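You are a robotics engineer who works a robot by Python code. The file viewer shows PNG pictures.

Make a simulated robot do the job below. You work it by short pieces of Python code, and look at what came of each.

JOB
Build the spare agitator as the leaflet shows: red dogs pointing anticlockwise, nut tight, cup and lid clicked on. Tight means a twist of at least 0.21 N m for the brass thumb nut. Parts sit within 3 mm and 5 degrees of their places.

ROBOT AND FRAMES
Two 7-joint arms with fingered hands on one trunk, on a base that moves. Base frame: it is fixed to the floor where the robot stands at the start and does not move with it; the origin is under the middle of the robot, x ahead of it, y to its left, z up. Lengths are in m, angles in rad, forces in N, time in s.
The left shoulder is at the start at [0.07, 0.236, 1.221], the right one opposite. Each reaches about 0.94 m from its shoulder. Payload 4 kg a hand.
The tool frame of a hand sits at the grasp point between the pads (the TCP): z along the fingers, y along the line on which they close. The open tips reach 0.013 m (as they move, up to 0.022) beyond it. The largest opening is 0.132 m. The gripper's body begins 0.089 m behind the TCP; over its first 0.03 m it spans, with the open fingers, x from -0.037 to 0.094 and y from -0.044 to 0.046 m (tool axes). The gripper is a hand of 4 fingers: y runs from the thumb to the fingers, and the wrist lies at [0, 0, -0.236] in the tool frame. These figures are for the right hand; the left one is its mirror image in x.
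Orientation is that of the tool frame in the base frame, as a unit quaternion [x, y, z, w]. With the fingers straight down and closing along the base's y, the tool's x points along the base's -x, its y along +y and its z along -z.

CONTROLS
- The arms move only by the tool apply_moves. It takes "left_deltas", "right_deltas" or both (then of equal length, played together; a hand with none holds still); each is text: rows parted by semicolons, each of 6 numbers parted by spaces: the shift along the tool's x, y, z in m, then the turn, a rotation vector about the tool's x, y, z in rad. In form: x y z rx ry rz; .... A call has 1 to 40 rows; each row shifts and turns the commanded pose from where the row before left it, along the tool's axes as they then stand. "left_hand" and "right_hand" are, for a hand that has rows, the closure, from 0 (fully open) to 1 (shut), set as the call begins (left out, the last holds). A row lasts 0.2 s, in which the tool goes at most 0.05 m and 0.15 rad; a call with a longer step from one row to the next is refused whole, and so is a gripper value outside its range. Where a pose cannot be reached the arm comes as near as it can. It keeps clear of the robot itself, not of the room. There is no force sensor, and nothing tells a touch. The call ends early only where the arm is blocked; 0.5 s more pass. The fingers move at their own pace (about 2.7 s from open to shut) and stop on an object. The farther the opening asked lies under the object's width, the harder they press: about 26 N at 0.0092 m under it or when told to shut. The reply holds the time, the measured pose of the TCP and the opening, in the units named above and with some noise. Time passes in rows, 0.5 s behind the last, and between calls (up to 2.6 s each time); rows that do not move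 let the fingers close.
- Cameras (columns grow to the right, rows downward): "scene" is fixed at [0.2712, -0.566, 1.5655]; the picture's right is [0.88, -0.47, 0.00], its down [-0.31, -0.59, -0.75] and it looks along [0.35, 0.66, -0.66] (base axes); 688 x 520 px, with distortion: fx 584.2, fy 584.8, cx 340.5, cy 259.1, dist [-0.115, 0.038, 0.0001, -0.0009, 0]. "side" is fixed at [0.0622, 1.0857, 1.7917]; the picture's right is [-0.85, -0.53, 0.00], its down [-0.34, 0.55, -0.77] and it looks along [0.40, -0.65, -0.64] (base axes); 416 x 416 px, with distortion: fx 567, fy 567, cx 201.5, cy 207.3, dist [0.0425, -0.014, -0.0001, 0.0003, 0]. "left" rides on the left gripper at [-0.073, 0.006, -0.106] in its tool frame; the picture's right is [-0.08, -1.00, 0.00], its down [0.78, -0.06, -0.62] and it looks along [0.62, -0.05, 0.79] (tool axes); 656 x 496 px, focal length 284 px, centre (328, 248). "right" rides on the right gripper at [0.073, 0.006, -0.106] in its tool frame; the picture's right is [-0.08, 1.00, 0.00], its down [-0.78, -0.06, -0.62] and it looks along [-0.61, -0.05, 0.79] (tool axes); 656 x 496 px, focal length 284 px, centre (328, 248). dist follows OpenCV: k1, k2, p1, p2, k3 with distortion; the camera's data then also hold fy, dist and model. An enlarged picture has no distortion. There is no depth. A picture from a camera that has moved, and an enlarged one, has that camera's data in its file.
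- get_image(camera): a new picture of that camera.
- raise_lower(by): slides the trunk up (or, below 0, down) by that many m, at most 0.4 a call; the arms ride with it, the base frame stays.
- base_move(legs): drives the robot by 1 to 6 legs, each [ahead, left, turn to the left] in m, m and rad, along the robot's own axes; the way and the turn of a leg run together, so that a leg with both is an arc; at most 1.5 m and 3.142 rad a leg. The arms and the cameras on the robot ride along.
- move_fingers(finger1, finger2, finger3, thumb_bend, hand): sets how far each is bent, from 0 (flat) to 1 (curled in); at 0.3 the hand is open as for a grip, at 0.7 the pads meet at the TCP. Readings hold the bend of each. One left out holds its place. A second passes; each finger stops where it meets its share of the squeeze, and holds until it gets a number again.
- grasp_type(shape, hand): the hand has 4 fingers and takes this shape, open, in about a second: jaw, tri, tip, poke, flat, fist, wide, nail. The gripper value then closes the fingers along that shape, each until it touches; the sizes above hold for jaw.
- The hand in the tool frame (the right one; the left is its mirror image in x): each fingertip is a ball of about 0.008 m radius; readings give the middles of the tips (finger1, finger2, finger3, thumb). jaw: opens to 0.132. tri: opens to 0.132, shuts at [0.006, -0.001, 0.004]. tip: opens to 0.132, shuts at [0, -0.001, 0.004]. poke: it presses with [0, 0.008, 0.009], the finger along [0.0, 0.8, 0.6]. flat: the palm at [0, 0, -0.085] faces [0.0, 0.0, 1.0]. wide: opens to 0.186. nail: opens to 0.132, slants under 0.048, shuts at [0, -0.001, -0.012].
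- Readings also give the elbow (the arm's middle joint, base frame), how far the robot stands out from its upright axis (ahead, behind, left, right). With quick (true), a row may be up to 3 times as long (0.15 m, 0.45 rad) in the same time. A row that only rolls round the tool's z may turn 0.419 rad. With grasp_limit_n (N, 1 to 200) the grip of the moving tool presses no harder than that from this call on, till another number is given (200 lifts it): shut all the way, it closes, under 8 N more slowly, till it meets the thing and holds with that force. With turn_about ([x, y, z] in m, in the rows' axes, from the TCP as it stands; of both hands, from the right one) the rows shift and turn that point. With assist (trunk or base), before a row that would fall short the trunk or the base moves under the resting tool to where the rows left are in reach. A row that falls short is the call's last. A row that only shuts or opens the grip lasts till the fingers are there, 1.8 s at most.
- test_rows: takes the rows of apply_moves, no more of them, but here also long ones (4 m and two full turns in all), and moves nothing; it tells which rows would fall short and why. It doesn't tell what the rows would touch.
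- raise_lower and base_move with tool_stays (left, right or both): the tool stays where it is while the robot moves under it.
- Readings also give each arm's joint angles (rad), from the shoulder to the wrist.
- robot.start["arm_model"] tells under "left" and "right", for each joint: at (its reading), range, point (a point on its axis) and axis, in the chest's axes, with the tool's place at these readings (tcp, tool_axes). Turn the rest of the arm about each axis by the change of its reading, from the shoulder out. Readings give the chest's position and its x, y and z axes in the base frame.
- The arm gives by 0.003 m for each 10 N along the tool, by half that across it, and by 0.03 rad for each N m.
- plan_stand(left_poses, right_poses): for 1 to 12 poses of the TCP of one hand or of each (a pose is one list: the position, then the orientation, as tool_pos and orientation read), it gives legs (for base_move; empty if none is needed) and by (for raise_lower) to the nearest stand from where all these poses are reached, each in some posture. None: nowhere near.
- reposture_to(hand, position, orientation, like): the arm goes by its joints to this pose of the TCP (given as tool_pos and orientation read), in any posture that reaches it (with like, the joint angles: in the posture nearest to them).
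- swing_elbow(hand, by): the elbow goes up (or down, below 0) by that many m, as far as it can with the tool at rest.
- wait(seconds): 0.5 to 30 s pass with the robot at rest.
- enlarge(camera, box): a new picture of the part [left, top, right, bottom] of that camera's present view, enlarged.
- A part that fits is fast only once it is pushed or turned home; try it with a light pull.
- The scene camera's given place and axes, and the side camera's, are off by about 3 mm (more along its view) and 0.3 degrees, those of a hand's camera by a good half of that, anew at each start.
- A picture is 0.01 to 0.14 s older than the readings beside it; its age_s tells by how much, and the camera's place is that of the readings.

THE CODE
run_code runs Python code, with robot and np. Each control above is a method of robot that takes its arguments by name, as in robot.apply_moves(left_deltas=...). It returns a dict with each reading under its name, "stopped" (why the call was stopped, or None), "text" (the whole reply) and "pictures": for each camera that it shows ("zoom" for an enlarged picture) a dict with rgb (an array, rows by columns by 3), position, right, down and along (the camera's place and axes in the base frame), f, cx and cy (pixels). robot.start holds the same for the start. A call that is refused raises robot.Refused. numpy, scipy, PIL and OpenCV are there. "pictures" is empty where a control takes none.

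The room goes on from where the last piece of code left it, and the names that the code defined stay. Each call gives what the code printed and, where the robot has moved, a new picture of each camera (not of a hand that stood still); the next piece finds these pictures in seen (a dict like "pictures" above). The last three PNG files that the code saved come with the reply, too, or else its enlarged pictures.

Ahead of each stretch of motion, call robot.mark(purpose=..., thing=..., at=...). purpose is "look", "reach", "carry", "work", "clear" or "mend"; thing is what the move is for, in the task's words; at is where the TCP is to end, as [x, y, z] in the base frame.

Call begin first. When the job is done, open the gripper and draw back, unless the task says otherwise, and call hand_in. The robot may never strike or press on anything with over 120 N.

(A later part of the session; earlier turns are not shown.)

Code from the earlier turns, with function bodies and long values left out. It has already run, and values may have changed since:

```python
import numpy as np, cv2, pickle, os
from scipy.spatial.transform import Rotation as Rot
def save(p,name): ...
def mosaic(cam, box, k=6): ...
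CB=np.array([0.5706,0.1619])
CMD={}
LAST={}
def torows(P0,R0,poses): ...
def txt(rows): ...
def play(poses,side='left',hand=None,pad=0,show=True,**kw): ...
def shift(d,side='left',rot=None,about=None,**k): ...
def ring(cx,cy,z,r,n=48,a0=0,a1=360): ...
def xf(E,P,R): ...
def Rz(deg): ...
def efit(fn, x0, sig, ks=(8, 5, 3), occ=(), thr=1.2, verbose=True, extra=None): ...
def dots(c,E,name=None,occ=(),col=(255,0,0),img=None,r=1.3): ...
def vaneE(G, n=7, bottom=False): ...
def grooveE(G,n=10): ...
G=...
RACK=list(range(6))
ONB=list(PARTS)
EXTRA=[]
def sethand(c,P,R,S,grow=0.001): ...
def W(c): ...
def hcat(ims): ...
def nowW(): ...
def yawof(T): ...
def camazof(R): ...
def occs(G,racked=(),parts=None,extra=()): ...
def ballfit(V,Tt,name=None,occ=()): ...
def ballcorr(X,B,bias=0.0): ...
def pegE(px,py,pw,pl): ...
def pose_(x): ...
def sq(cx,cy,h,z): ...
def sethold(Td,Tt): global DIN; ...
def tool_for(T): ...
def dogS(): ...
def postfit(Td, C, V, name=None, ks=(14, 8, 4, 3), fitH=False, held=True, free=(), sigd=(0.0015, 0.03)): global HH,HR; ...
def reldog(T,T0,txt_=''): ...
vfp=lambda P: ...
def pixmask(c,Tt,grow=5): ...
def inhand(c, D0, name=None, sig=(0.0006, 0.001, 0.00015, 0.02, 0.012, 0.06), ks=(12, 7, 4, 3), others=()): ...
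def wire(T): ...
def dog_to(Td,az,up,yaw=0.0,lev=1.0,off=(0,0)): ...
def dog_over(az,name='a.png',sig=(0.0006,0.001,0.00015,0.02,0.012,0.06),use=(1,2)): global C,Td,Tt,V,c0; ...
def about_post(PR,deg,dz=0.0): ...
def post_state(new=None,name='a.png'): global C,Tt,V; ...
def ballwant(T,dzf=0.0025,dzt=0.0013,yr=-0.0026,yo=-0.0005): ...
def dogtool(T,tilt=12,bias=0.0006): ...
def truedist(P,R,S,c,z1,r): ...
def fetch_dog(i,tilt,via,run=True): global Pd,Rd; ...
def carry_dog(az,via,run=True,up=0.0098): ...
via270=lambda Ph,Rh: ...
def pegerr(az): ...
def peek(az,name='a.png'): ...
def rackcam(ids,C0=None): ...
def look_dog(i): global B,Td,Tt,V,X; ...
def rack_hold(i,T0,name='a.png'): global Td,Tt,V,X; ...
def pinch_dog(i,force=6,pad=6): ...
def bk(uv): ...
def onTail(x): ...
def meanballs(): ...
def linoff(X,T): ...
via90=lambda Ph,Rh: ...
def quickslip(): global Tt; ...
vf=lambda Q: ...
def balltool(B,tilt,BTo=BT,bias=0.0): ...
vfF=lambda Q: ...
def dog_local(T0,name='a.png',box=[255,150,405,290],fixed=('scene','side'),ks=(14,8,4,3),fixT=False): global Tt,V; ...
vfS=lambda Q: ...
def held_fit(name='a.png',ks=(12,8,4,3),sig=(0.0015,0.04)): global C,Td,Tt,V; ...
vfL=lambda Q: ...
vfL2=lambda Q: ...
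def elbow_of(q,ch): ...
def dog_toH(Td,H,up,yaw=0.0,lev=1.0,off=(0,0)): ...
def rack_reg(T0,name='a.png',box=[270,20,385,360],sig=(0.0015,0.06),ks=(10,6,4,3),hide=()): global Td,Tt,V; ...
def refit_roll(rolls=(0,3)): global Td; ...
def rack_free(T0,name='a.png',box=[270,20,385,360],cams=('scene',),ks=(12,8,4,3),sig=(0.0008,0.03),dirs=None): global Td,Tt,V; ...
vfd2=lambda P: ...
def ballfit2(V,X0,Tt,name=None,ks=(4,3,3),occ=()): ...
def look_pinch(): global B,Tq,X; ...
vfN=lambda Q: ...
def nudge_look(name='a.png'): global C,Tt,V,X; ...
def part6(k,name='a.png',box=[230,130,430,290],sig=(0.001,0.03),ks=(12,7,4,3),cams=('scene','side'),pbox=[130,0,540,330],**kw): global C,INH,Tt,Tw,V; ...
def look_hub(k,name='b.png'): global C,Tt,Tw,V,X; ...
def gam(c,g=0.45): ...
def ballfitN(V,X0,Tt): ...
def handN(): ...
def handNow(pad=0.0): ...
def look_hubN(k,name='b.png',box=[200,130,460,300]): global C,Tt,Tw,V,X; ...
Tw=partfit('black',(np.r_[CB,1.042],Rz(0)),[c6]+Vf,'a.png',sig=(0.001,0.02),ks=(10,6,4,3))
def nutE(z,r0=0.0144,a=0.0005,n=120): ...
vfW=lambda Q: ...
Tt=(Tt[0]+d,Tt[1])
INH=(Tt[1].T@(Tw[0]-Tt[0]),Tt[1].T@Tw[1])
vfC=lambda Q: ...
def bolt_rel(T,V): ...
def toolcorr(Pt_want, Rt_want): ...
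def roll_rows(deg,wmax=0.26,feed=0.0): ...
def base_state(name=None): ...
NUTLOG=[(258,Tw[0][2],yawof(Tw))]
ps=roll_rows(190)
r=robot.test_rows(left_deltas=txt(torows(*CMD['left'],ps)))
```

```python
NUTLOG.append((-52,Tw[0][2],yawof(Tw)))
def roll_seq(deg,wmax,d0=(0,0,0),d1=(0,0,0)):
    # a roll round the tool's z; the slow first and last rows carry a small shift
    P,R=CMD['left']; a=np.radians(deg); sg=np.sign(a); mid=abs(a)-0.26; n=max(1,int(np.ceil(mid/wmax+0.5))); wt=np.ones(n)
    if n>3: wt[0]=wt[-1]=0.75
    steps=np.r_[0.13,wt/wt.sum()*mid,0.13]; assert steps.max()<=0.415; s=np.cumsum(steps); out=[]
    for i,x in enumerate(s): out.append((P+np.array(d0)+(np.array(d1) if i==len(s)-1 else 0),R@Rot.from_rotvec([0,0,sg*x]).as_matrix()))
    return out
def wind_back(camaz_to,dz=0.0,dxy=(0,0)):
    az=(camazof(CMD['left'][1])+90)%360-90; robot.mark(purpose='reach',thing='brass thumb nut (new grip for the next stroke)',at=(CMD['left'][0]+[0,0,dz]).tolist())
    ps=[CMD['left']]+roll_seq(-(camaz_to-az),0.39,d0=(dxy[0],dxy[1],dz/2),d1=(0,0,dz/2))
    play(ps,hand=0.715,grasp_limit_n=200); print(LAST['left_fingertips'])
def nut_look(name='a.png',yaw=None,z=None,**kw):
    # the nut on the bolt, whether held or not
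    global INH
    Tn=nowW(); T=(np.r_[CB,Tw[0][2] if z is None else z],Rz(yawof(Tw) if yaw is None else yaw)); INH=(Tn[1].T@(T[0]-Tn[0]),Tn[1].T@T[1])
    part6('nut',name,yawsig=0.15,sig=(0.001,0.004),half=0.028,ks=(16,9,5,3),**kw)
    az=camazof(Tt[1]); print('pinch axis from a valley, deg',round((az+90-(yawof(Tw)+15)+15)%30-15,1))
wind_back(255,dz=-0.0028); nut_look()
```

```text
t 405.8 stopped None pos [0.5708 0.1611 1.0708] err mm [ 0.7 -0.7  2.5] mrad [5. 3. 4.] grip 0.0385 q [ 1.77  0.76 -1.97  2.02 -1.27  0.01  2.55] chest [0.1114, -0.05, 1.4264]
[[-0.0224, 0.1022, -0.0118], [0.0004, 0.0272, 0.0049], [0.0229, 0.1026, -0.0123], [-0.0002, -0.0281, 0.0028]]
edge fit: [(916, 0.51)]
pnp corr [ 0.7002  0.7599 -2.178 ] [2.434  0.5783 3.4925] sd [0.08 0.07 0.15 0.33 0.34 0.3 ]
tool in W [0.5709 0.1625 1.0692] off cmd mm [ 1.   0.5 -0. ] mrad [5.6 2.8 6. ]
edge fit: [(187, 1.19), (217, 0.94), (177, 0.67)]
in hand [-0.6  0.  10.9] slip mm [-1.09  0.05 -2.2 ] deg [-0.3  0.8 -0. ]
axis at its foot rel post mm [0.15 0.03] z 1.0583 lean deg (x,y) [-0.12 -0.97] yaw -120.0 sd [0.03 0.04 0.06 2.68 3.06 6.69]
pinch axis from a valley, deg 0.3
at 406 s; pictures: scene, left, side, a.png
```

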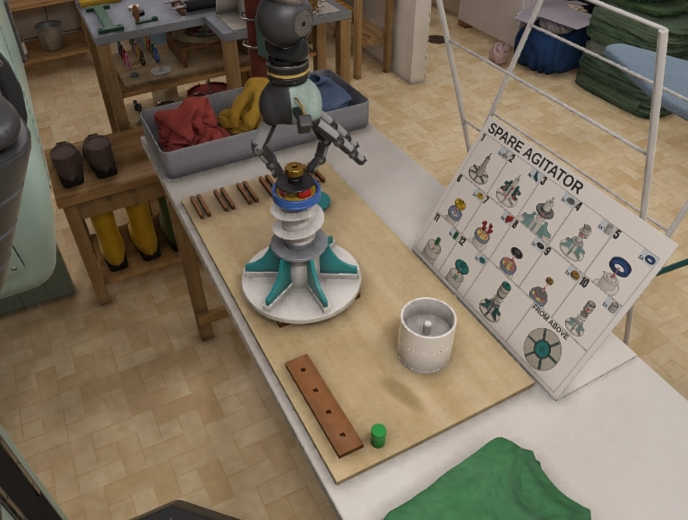

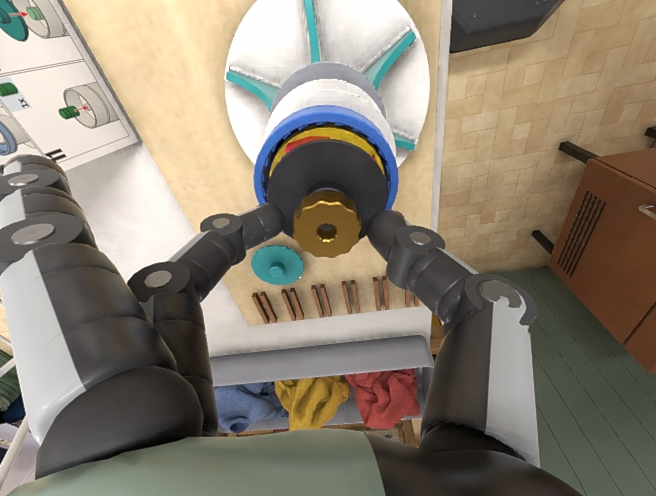

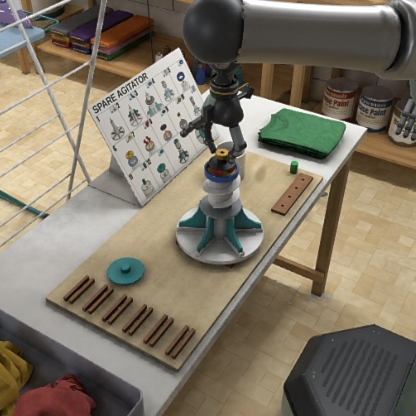

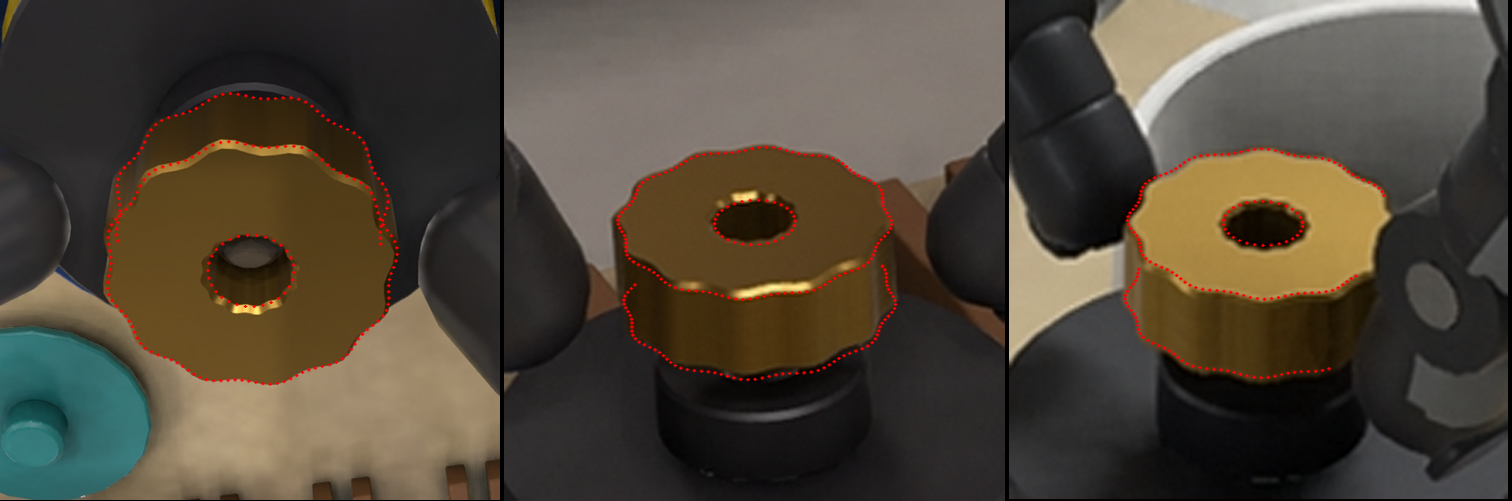

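```python
def stroke(deg,force,feed=0.001,wmax=0.3,dxy=(0,0)):
    robot.mark(purpose='work',thing='brass thumb nut',at=(CMD['left'][0]-[0,0,feed]).tolist())
    ps=[CMD['left']]*2+roll_seq(deg,wmax,d0=(dxy[0],dxy[1],-feed/2),d1=(0,0,-feed/2))
    play(ps,hand=1.0,grasp_limit_n=force); print(LAST['left_fingertips'])
y0=yawof(Tw); stroke(307,12); nut_look(yaw=y0-307+4,z=1.0572); base_state(); print('nut turned by (mod 30)',(y0-yawof(Tw))%360)
```

```text
t 411.4 stopped None pos [0.5709 0.1616 1.0679] err mm [ 0.8 -0.2  0.6] mrad [3. 5. 1.] grip 0.0228 q [ 1.96  0.67 -2.25  2.04 -1.06  0.09 -2.76] chest [0.1122, -0.0516, 1.4267]
[[-0.0221, 0.0777, 0.0045], [0.0003, 0.0186, 0.0046], [0.0228, 0.0788, 0.0038], [-0.0002, -0.0209, 0.0027]]
edge fit: [(676, 0.62)]
pnp corr [ 0.4222 -0.3869 -0.141 ] [3.2447 1.5703 2.1861] sd [0.08 0.1  0.16 0.38 0.35 0.47]
tool in W [0.5707 0.1617 1.0688] off cmd mm [ 0.8 -0.3  0.6] mrad [5.4 5.2 2.8]
edge fit: [(162, 1.28), (103, 1.22), (156, 0.45)]
in hand [ 0.2  0.1 11.6] slip mm [ 0.16 -0.03  0.11] deg [-0.4  0.9 -1. ]
axis at its foot rel post mm [ 0.   -0.01] z 1.0572 lean deg (x,y) [ 0.81 -0.84] yaw -63.9 sd [0.04 0.04 0.06 2.95 3.11 7.7 ]
pinch axis from a valley, deg -3.0
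edge fit: [(189, 0.28), (192, 0.41)]
base shift mm [-0.07  0.04] turn deg -0.11
nut turned by (mod 30) 303.92257935000504
at 411 s; pictures: scene, left, side, a.png
```

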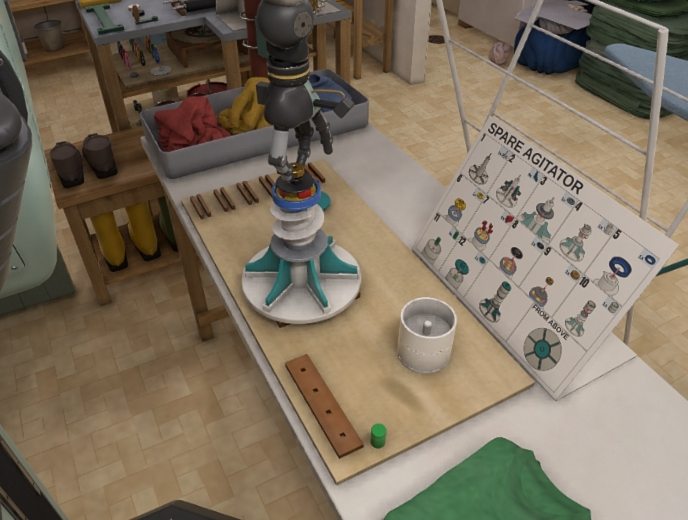

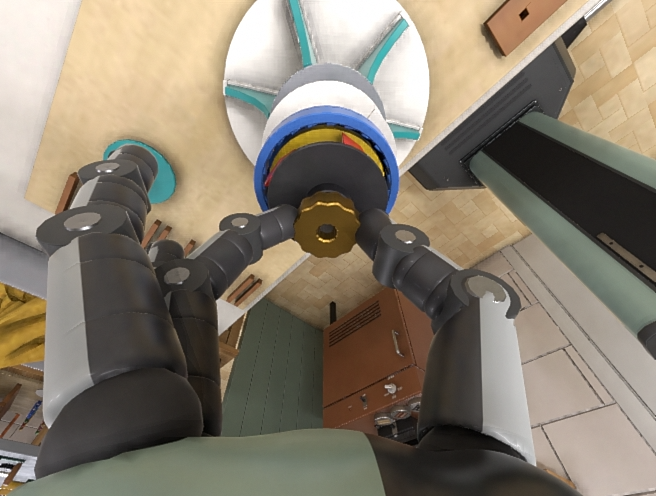

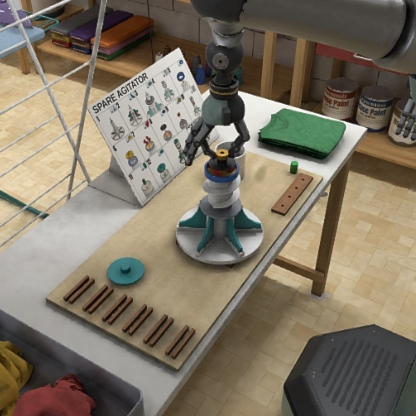

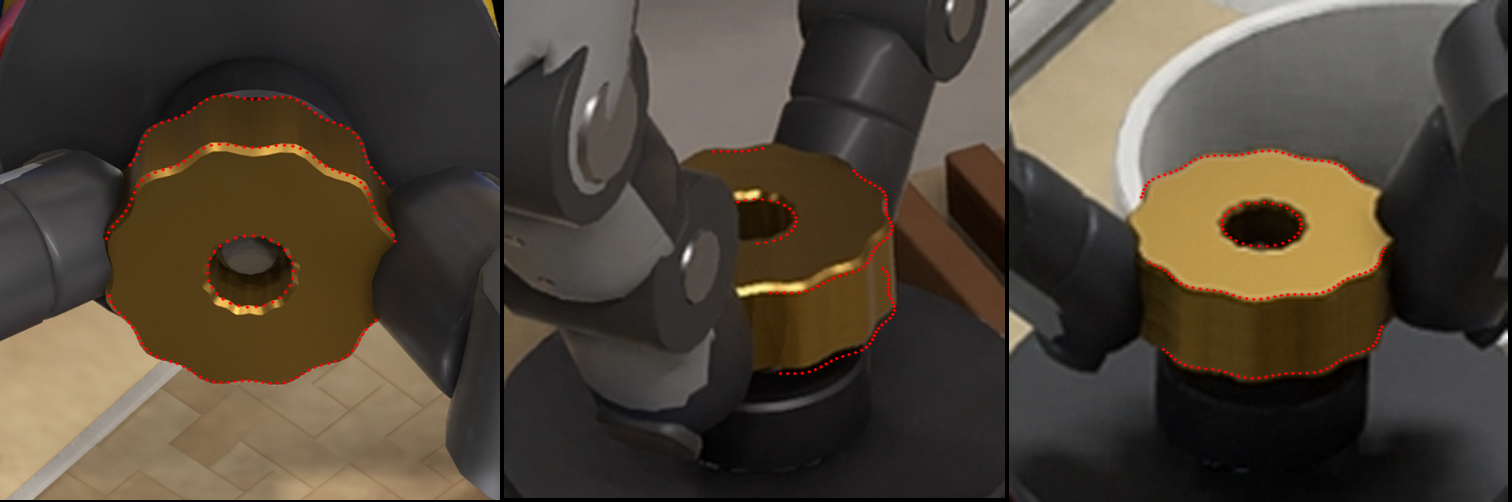

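```python
def next_az(y,hi=266):
    a=(y+15-90)%30; return a+30*np.floor((hi-a)/30)
y0=yawof(Tw); az=next_az(y0); print(az); wind_back(az,dz=-0.0002)
stroke(az+54,12); nut_look(yaw=y0-(az+54)+3,z=1.0561); base_state(); print('nut turned by (mod 30)',(y0-yawof(Tw))%360)
```

```text
251.06157259170004
t 416.3 stopped None pos [0.5712 0.1606 1.0686] err mm [ 1.1 -1.2  1.5] mrad [ 2. -1. 10.] grip 0.0373 q [ 1.8   0.75 -2.02  2.03 -1.23  0.02  2.49] chest [0.1124, -0.0522, 1.4257]
[[-0.0231, 0.1024, -0.0128], [0.0001, 0.027, 0.005], [0.0226, 0.1019, -0.012], [0.0, -0.0286, 0.0039]]
t 421.9 stopped None pos [0.5708 0.161  1.0672] err mm [ 0.7 -0.8  1.1] mrad [4. 7. 2.] grip 0.0235 q [ 1.96  0.67 -2.25  2.04 -1.06  0.09 -2.8 ] chest [0.1121, -0.0515, 1.4264]
[[-0.0227, 0.0865, 0.0007], [0.0001, 0.0185, 0.0049], [0.0235, 0.086, -0.0001], [0.0, -0.0211, 0.0031]]
edge fit: [(725, 0.62)]
pnp corr [ 0.8495  0.1832 -1.0469] [1.9849 1.6192 4.043 ] sd [0.08 0.09 0.15 0.37 0.34 0.41]
tool in W [0.5709 0.1615 1.067 ] off cmd mm [ 1.  -0.4 -0. ] mrad [4.8 6.5 5.3]
edge fit: [(170, 1.17), (111, 0.75), (159, 0.52)]
in hand [ 0.4  0.  10.8] slip mm [-0.04 -0.46 -0.96] deg [ 0.6  0.7 -4.1]
axis at its foot rel post mm [ 0.09 -0.08] z 1.0562 lean deg (x,y) [ 0.71 -0.83] yaw -9.8 sd [0.04 0.04 0.06 2.74 3.06 7.08]
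pinch axis from a valley, deg 1.1
edge fit: [(194, 0.33), (192, 0.47)]
base shift mm [-0.   -0.39] turn deg -0.29
nut turned by (mod 30) 305.91155584725624
at 422 s; pictures: scene, side, a.png
```

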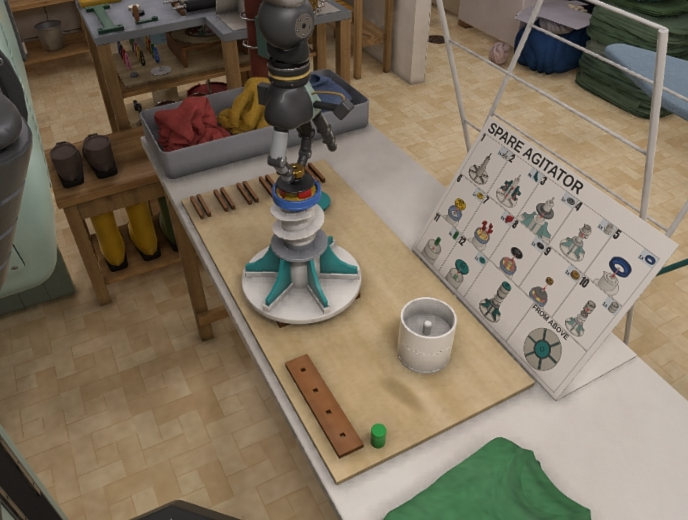

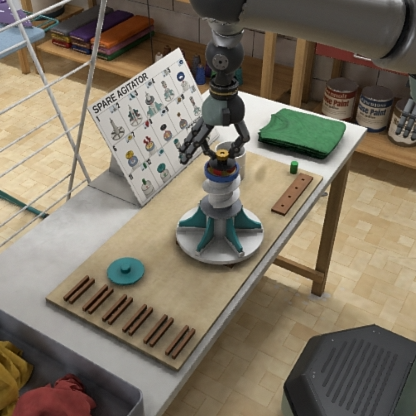

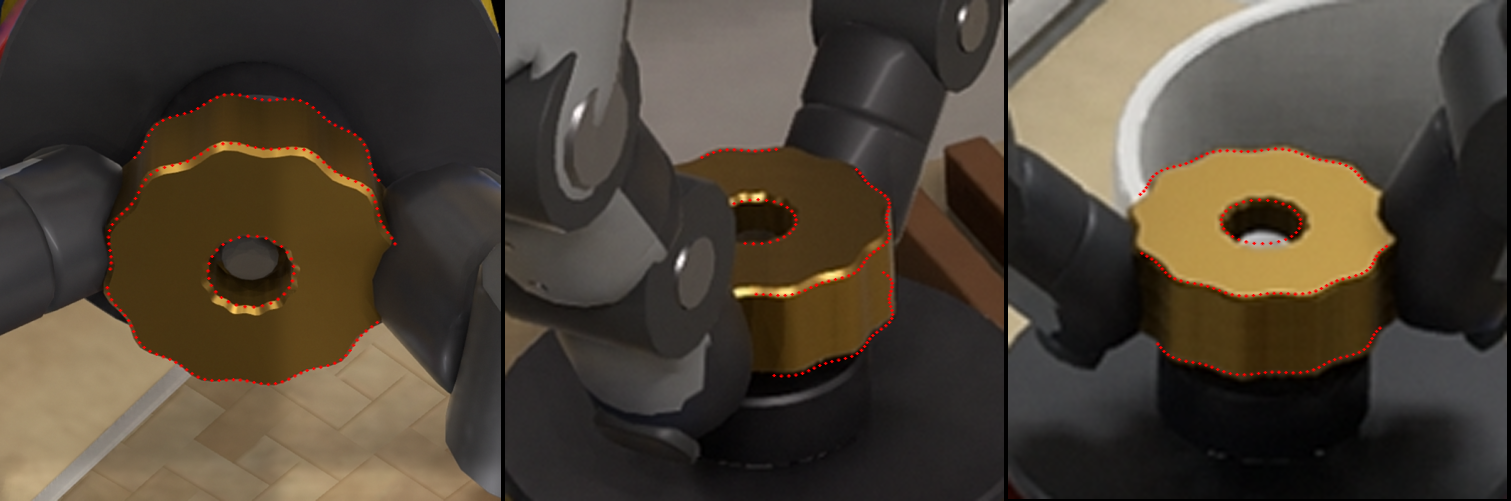

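```python
y0=yawof(Tw); az=next_az(y0); print(az); wind_back(az,dz=0.0)
stroke(az+52,9); nut_look(yaw=y0-(az+52)+3,z=1.0551); base_state(); print('nut turned by (mod 30)',(y0-yawof(Tw))%360,'hand',az+52)
```

```text
245.1500167444438
t 426.7 stopped None pos [0.5708 0.1614 1.0677] err mm [ 0.7 -0.4  1.6] mrad [10.  2.  6.] grip 0.0382 q [ 1.77  0.75 -2.    2.02 -1.25  0.01  2.38] chest [0.1129, -0.0517, 1.4284]
[[-0.0227, 0.1024, -0.0123], [0.0, 0.0269, 0.0041], [0.0231, 0.102, -0.0116], [0.0001, -0.0286, 0.0037]]
t 431.7 stopped None pos [0.5717 0.1606 1.0665] err mm [ 1.6 -1.2  1.4] mrad [ 7. -1.  4.] grip 0.025 q [ 1.93  0.68 -2.22  2.04 -1.08  0.06 -2.76] chest [0.1134, -0.0516, 1.4283]
[[-0.0231, 0.077, 0.0041], [0.0004, 0.0198, 0.0058], [0.023, 0.078, 0.004], [0.0002, -0.0214, 0.0034]]
edge fit: [(689, 0.61)]
pnp corr [-0.2519  0.7555 -0.7735] [2.4069 0.8581 4.2571] sd [0.08 0.1  0.16 0.39 0.35 0.49]
tool in W [0.5706 0.1618 1.0665] off cmd mm [ 0.7 -0.1  0.5] mrad [7.1 0.1 6.7]
edge fit: [(160, 1.33), (122, 0.5), (166, 0.37)]
in hand [-0.1  0.  11.2] slip mm [-1.19 -0.03 -0.77] deg [ 0.3 -0.3  7.1]
axis at its foot rel post mm [ 0.13 -0.12] z 1.0553 lean deg (x,y) [ 0.19 -0.56] yaw 63.4 sd [0.04 0.04 0.05 2.92 3.21 7.85]
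pinch axis from a valley, deg -10.0
edge fit: [(189, 0.34), (192, 0.47)]
base shift mm [-0.01 -0.37] turn deg -0.3
nut turned by (mod 30) 286.7821890480018 hand 297.1500167444438
at 432 s; pictures: scene, side, a.png
```

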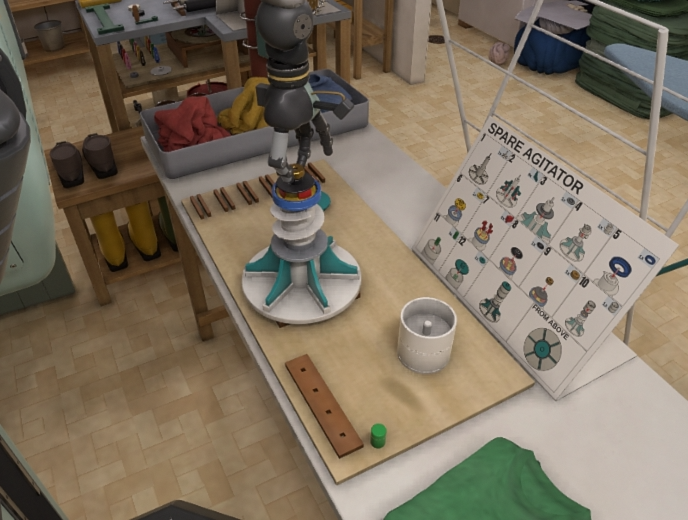

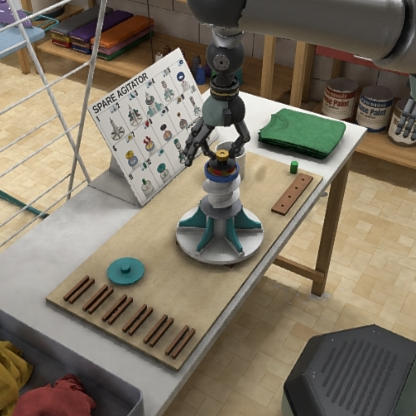

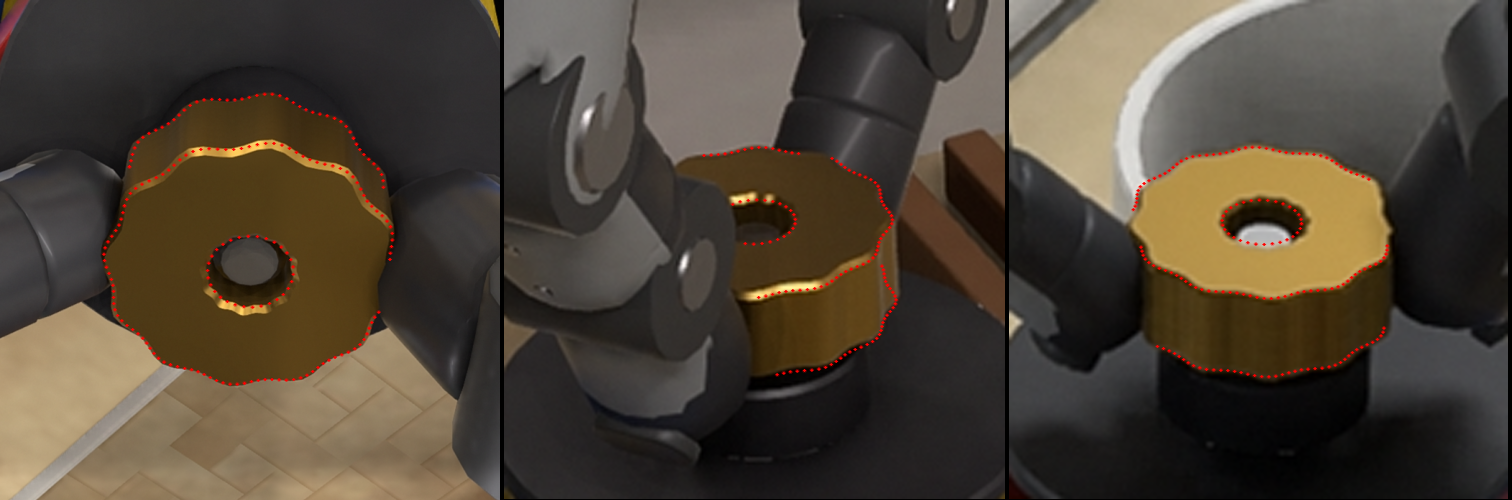

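```python
y0=yawof(Tw); az=next_az(y0); print(az); wind_back(az,dz=0.0); nut_look(yaw=y0); y0=yawof(Tw)
stroke(40,12,feed=0.0003,wmax=0.2); nut_look(yaw=y0-35); base_state(); print('nut turned by (mod 30)',(y0-yawof(Tw))%30)
```

```text
258.36782769644196
t 436.4 stopped None pos [0.57   0.16   1.0671] err mm [-0.1 -1.8  2. ] mrad [3. 5. 6.] grip 0.0386 q [ 1.75  0.76 -1.97  2.01 -1.26  0.    2.6 ] chest [0.1127, -0.0513, 1.4288]
[[-0.0231, 0.1021, -0.0116], [0.0006, 0.0264, 0.0046], [0.0232, 0.1022, -0.0125], [-0.0005, -0.0281, 0.0033]]
edge fit: [(899, 0.57)]
pnp corr [ 0.6209  1.6004 -1.1817] [1.2044 1.8835 3.3224] sd [0.09 0.07 0.16 0.33 0.34 0.3 ]
tool in W [0.57   0.1623 1.0665] off cmd mm [0.1 0.3 0.5] mrad [3.5 5.2 7.6]
edge fit: [(147, 1.1), (219, 0.56), (203, 0.59)]
in hand [-0.5  0.8 11.1] slip mm [-2.05  0.36 -1.25] deg [-0.1  0.7  1. ]
axis at its foot rel post mm [ 0.11 -0.31] z 1.0554 lean deg (x,y) [0.31 0.64] yaw 64.5 sd [0.03 0.04 0.05 2.98 3.12 7.1 ]
pinch axis from a valley, deg -0.8
t 439.0 stopped None pos [0.5704 0.1598 1.0671] err mm [ 0.3 -2.   2.3] mrad [ 6. -0.  3.] grip 0.0238 q [ 1.8   0.75 -2.03  2.02 -1.23  0.02  1.92] chest [0.1113, -0.052, 1.4278]
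[[-0.0225, 0.0789, 0.003], [0.0011, 0.0195, 0.0051], [0.0226, 0.0793, 0.0038], [-0.0006, -0.0219, 0.0034]]
edge fit: [(747, 0.72)]
pnp corr [ 0.4647  1.5531 -1.1422] [1.3267 0.0528 3.456 ] sd [0.09 0.1  0.15 0.39 0.35 0.34]
tool in W [0.5705 0.1622 1.0665] off cmd mm [0.6 0.3 0.7] mrad [ 5.8 -0.1  5.5]
edge fit: [(161, 1.07), (162, 0.75), (67, 0.87)]
in hand [-0.   0.4 11.3] slip mm [-1.3   1.38 -0.83] deg [-0.4 -0.6 -3.5]
axis at its foot rel post mm [0.13 0.  ] z 1.0552 lean deg (x,y) [-0.68 -0.  ] yaw 26.3 sd [0.04 0.05 0.08 3.1  2.88 6.89]
pinch axis from a valley, deg -2.6
edge fit: [(191, 0.32), (192, 0.5)]
base shift mm [-0.01 -0.37] turn deg -0.29
nut turned by (mod 30) 8.287179087916051
at 439 s; pictures: scene, left, side, a.png
```

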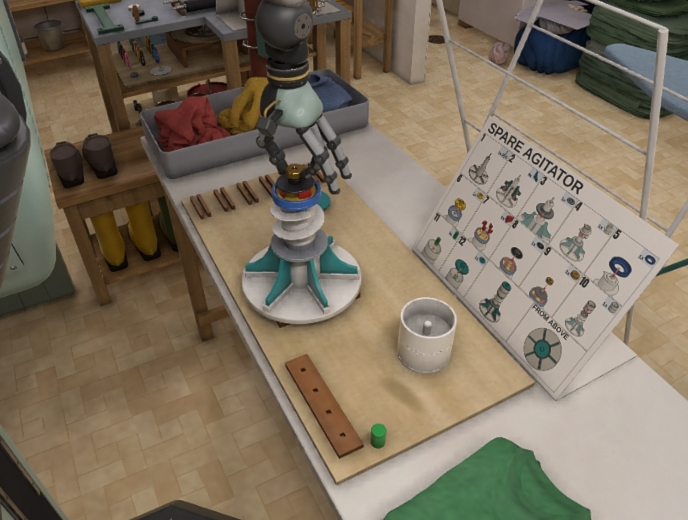

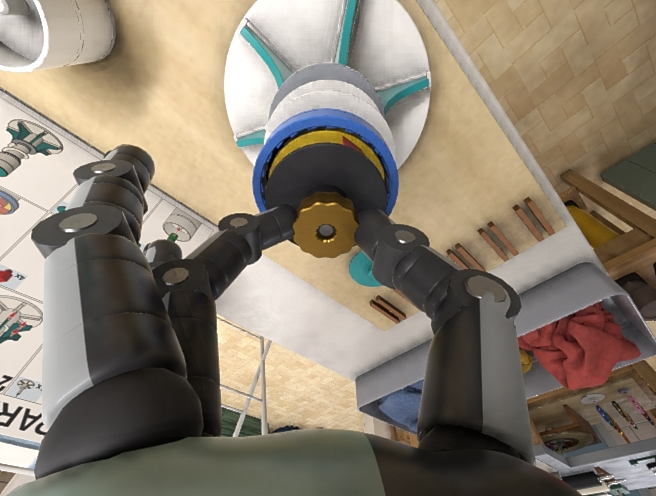

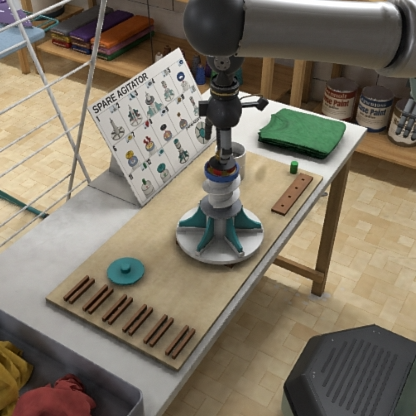

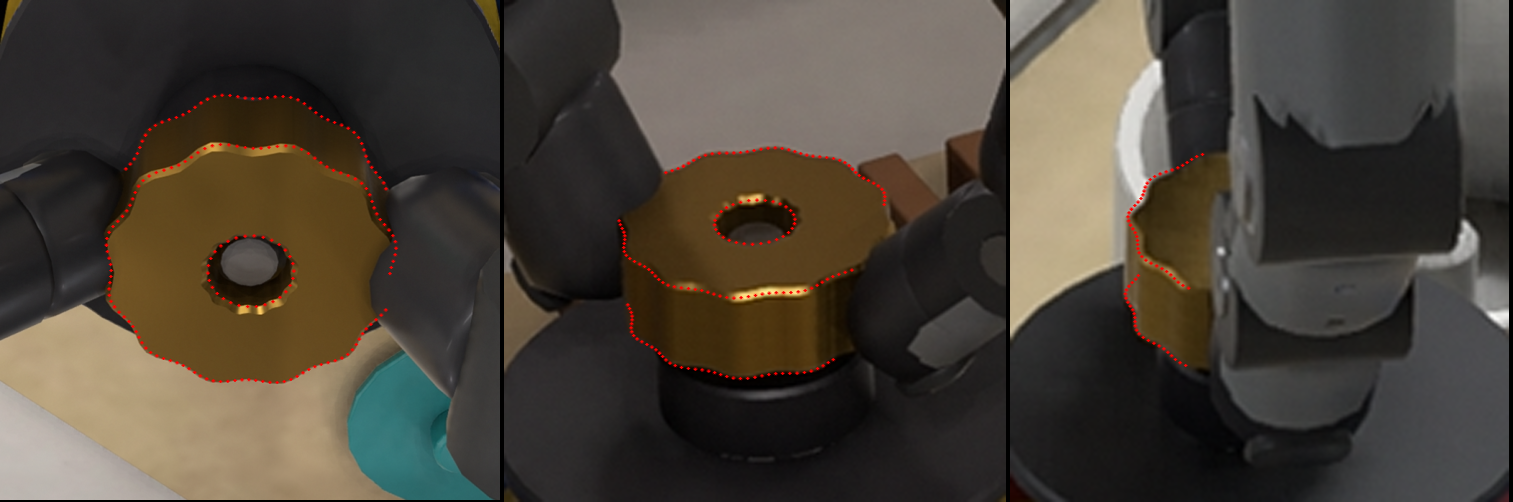

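```python
def turn_more(deg,force=None,feed=0.0002,wmax=0.2):
    y0=yawof(Tw); ps=roll_seq(deg,wmax,d0=(0,0,-feed)) if deg>=20 else roll_rows(deg,0.1)
    if force: play([CMD['left']]+ps,hand=1.0,grasp_limit_n=force)
    else: play(ps)
    print(LAST['left_fingertips']); nut_look(yaw=y0-deg+3); base_state(); print('hand',deg,'nut (mod 30)',round((y0-yawof(Tw))%30,1),'camaz',round(camazof(Tt[1])%360,1))
turn_more(70)
```

```text
t 441.1 stopped None pos [0.5702 0.1598 1.067 ] err mm [ 0.1 -2.   2.4] mrad [8. 1. 5.] grip 0.0241 q [ 1.87  0.72 -2.12  2.03 -1.16  0.05  0.71] chest [0.1132, -0.0514, 1.4249]
[[-0.0234, 0.0776, 0.0042], [0.0011, 0.0195, 0.0051], [0.0226, 0.0793, 0.0038], [-0.0006, -0.0219, 0.0034]]
edge fit: [(663, 0.58)]
pnp corr [ 0.4965  1.3649 -0.7897] [ 1.964  -0.1746  2.1519] sd [0.09 0.1  0.15 0.38 0.37 0.42]
tool in W [0.5706 0.1621 1.0666] off cmd mm [0.7 0.1 1. ] mrad [7.3 0.6 5.9]
edge fit: [(170, 1.07), (0, None), (155, 0.66)]
in hand [ 0.1  0.1 11.3] slip mm [ 0.42  1.74 -0.96] deg [-0.2 -0.8 -2.3]
axis at its foot rel post mm [0.04 0.03] z 1.0553 lean deg (x,y) [-0.52  0.56] yaw -42.9 sd [0.07 0.04 0.11 3.09 2.92 7.04]
pinch axis from a valley, deg -3.5
edge fit: [(189, 0.31), (194, 0.5)]
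base shift mm [-0.03 -0.37] turn deg -0.3
hand 70 nut (mod 30) 9.2 camaz 148.7
at 441 s; pictures: scene, left, side, a.png
```

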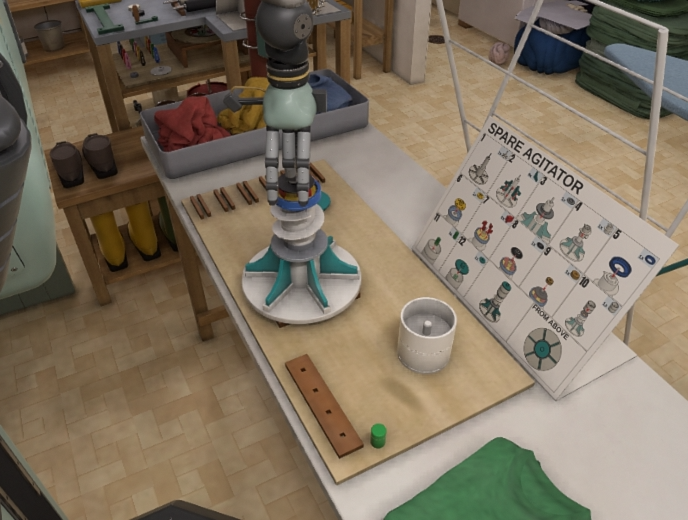

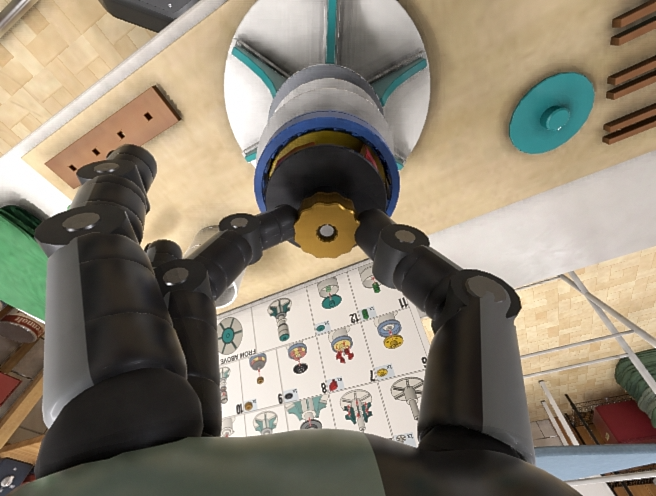

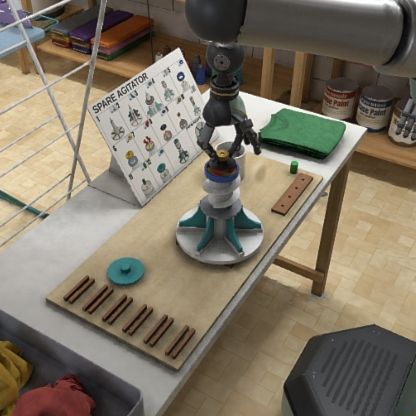

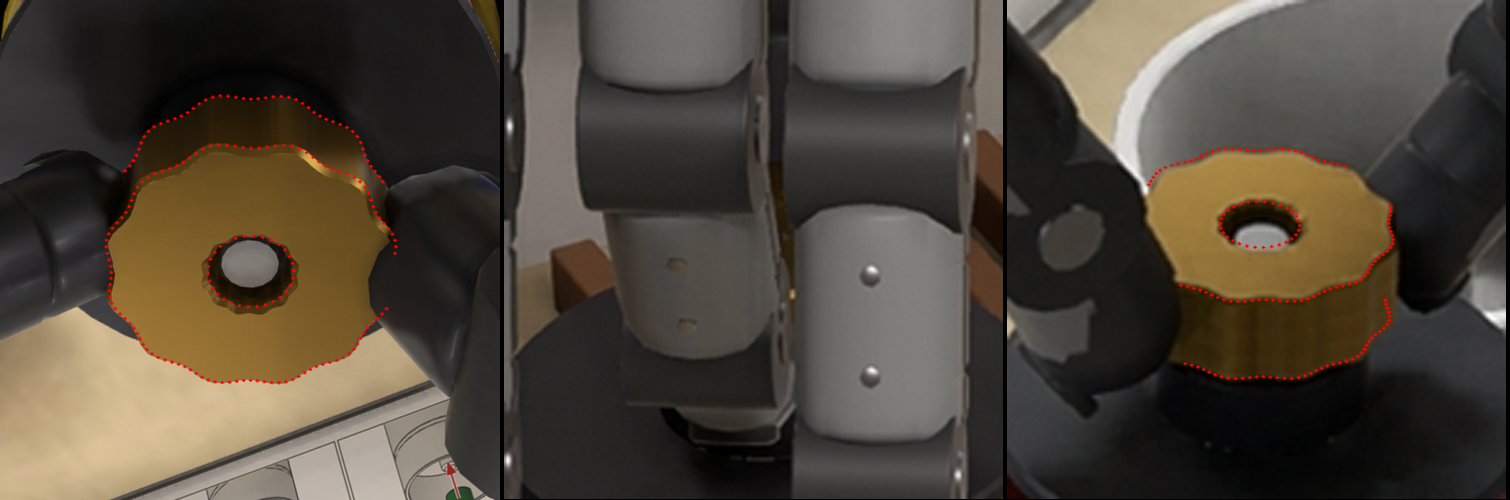

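```python
turn_more(70)
```

```text
t 443.1 stopped None pos [0.5702 0.1597 1.0659] err mm [ 0.1 -2.1  1.5] mrad [9. 4. 5.] grip 0.0241 q [ 1.91  0.7  -2.18  2.03 -1.11  0.06 -0.5 ] chest [0.1122, -0.0509, 1.4276]
[[-0.0234, 0.0776, 0.0042], [0.0011, 0.0195, 0.0051], [0.0226, 0.0793, 0.0038], [-0.0006, -0.0219, 0.0034]]
edge fit: [(716, 0.64)]
pnp corr [ 0.3882  1.6252 -0.3043] [0.9151 0.2076 5.1425] sd [0.11 0.09 0.16 0.38 0.39 0.36]
tool in W [0.5707 0.162  1.0661] off cmd mm [0.8 0.  0.8] mrad [7.1 3.1 8.5]
edge fit: [(167, 1.03), (161, 0.54), (159, 0.55)]
in hand [ 0.1  0.  11.4] slip mm [1.84 0.28 0.23] deg [-0.3 -0.9 -3. ]
axis at its foot rel post mm [ 0.09 -0.07] z 1.0547 lean deg (x,y) [0.62 0.69] yaw -112.6 sd [0.03 0.04 0.05 2.6  3.13 6.69]
pinch axis from a valley, deg -3.6
edge fit: [(194, 0.35), (192, 0.47)]
base shift mm [-0.02 -0.39] turn deg -0.32
hand 70 nut (mod 30) 9.7 camaz 78.8
at 443 s; pictures: scene, left, side, a.png
```

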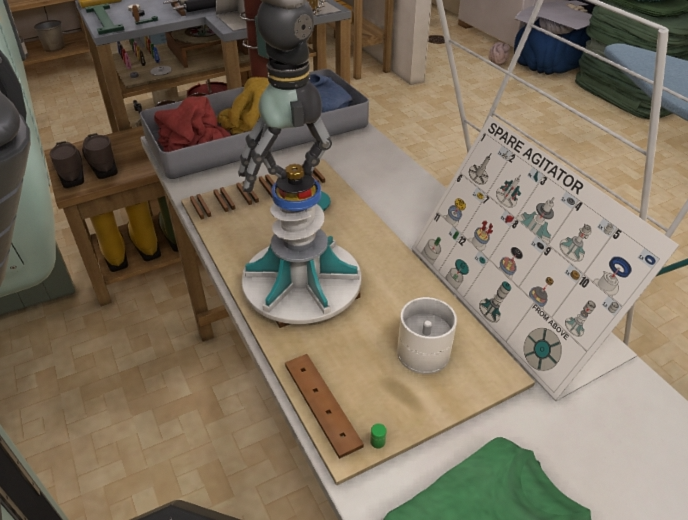

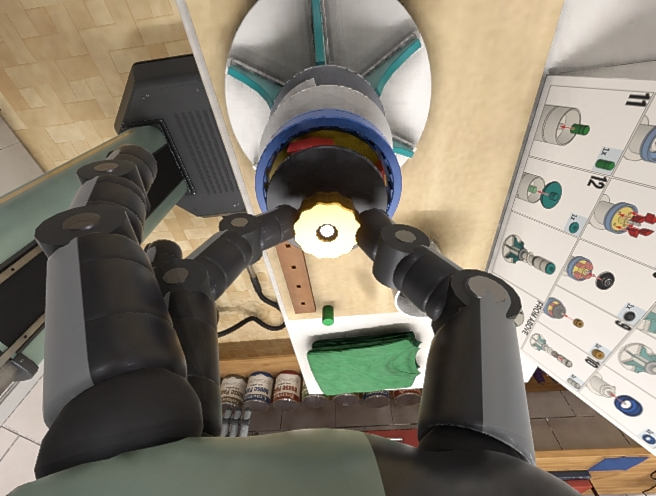

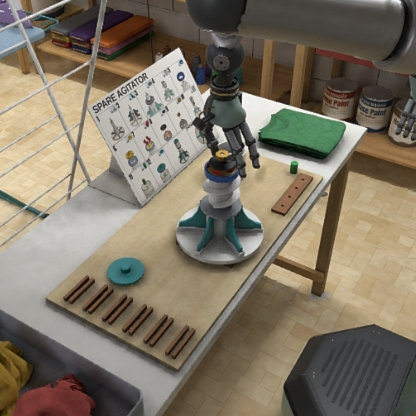

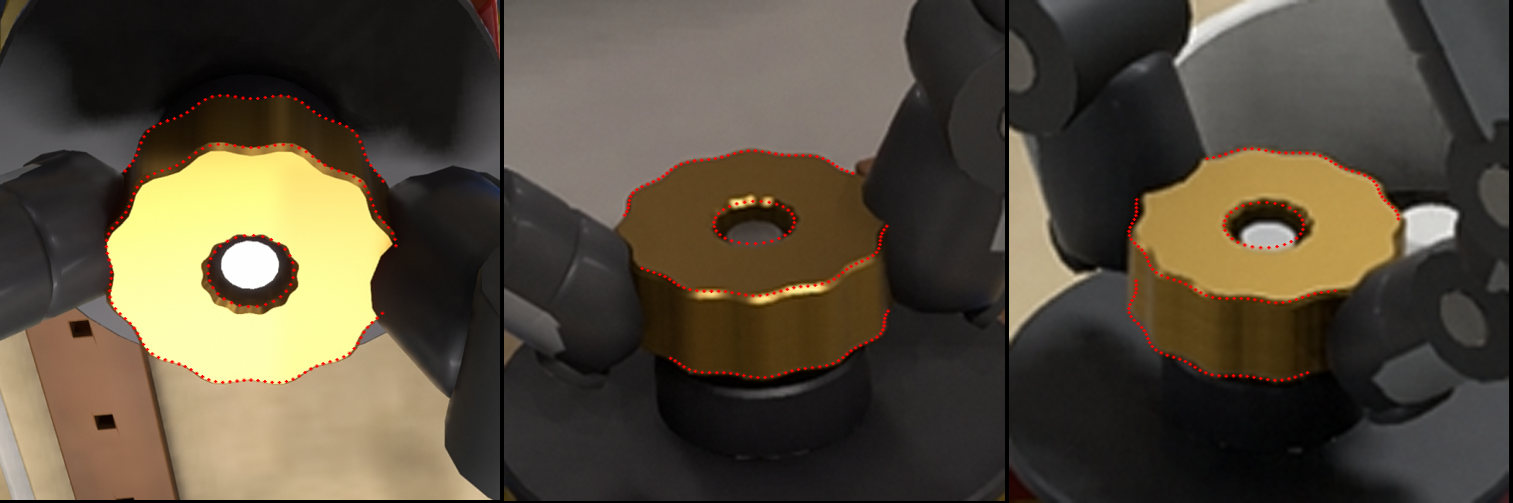

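```python
turn_more(70)
```

```text
t 445.2 stopped None pos [0.5703 0.1598 1.0658] err mm [ 0.2 -2.   1.6] mrad [6. 2. 4.] grip 0.0248 q [ 1.93  0.68 -2.22  2.04 -1.08  0.07 -1.71] chest [0.1122, -0.0505, 1.4274]
[[-0.0234, 0.0776, 0.0042], [0.0011, 0.0195, 0.0051], [0.0226, 0.0793, 0.0038], [-0.0006, -0.0219, 0.0034]]
edge fit: [(648, 0.64)]
pnp corr [ 0.686   1.3749 -0.3178] [1.7828 1.5028 3.2504] sd [0.09 0.12 0.17 0.42 0.39 0.51]
tool in W [0.5707 0.1617 1.0661] off cmd mm [ 0.8 -0.3  1. ] mrad [5.8 2.6 6.1]
edge fit: [(168, 1.17), (111, 0.59), (27, 0.88)]
in hand [ 0.1  0.1 11.7] slip mm [ 0.81 -1.33  0.03] deg [ 0.5 -1.2 -2.7]
axis at its foot rel post mm [-0.05 -0.08] z 1.0544 lean deg (x,y) [1.31 0.36] yaw 177.9 sd [0.05 0.03 0.07 3.26 2.84 6.78]
pinch axis from a valley, deg -4.2
edge fit: [(191, 0.33), (191, 0.47)]
base shift mm [-0.03 -0.39] turn deg -0.32
hand 70 nut (mod 30) 9.6 camaz 8.7
at 445 s; pictures: scene, left, side, a.png
```

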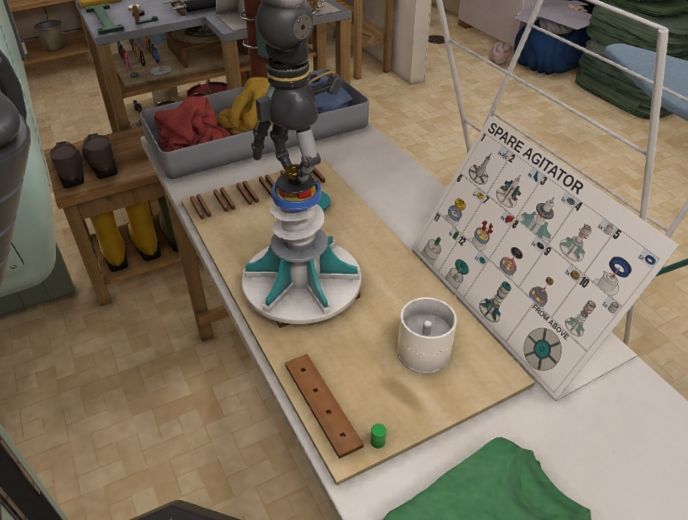

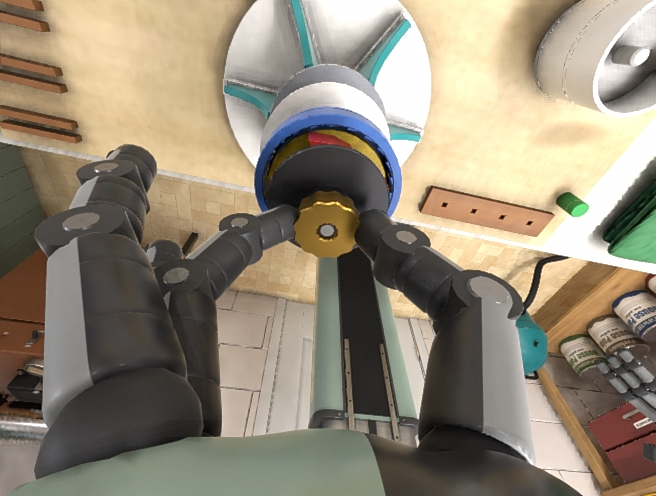

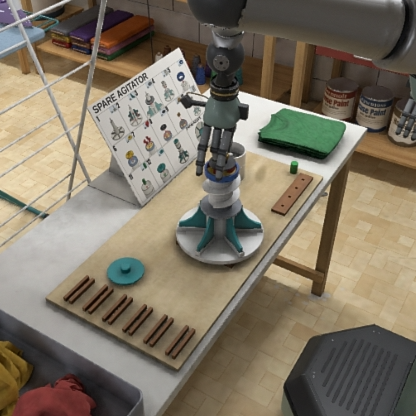

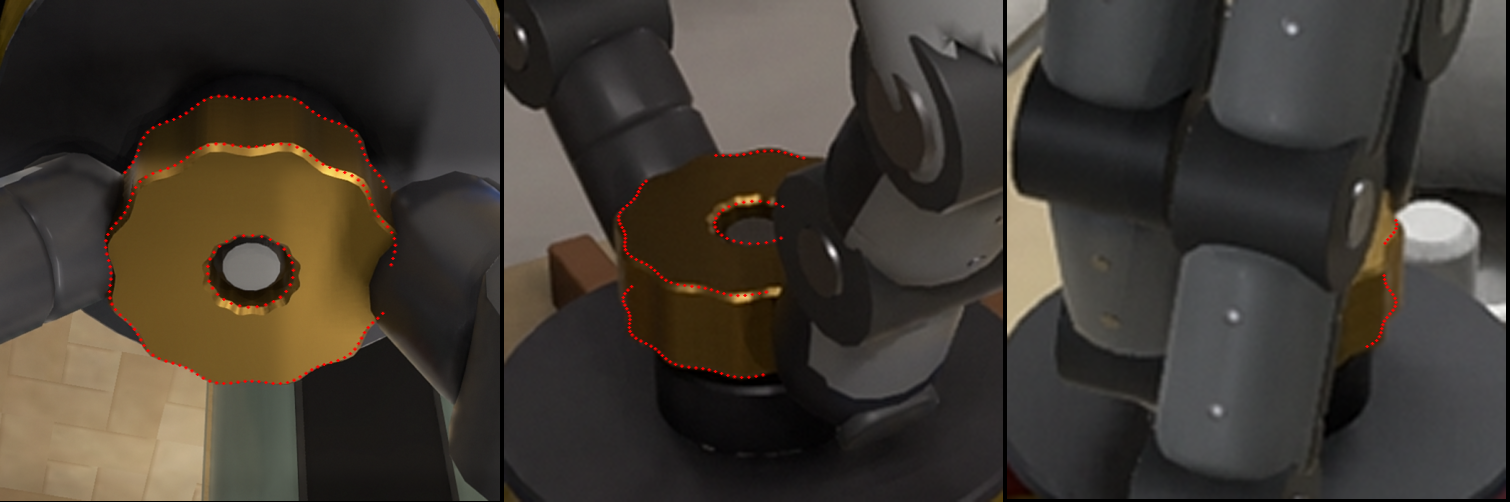

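```python
turn_more(65)
```

```text
t 447.2 stopped None pos [0.5704 0.1598 1.0657] err mm [ 0.3 -2.   1.7] mrad [ 3.  1. 12.] grip 0.0248 q [ 1.96  0.66 -2.27  2.04 -1.03  0.08 -2.83] chest [0.112, -0.0506, 1.4277]
[[-0.0234, 0.0776, 0.0042], [0.0011, 0.0195, 0.0051], [0.0226, 0.0793, 0.0038], [-0.0006, -0.0219, 0.0034]]
edge fit: [(692, 0.6)]
pnp corr [ 0.5728  1.3087 -0.7677] [3.0027 0.3402 3.4842] sd [0.09 0.1  0.16 0.38 0.36 0.45]
tool in W [0.5705 0.1618 1.0657] off cmd mm [ 0.6 -0.1  0.7] mrad [ 5.1  0.9 11.8]
edge fit: [(135, 1.26), (124, 0.65), (164, 0.55)]
in hand [-0.2  0.3 11.3] slip mm [-1.24 -0.95 -0.48] deg [0.5 0.6 6.6]
axis at its foot rel post mm [ 0.24 -0.05] z 1.0543 lean deg (x,y) [0.14 0.58] yaw 122.7 sd [0.03 0.04 0.06 3.04 3.29 7.74]
pinch axis from a valley, deg -13.7
edge fit: [(189, 0.31), (191, 0.47)]
base shift mm [-0.04 -0.38] turn deg -0.32
hand 65 nut (mod 30) 25.2 camaz 304.0
at 447 s; pictures: scene, left, side, a.png
```

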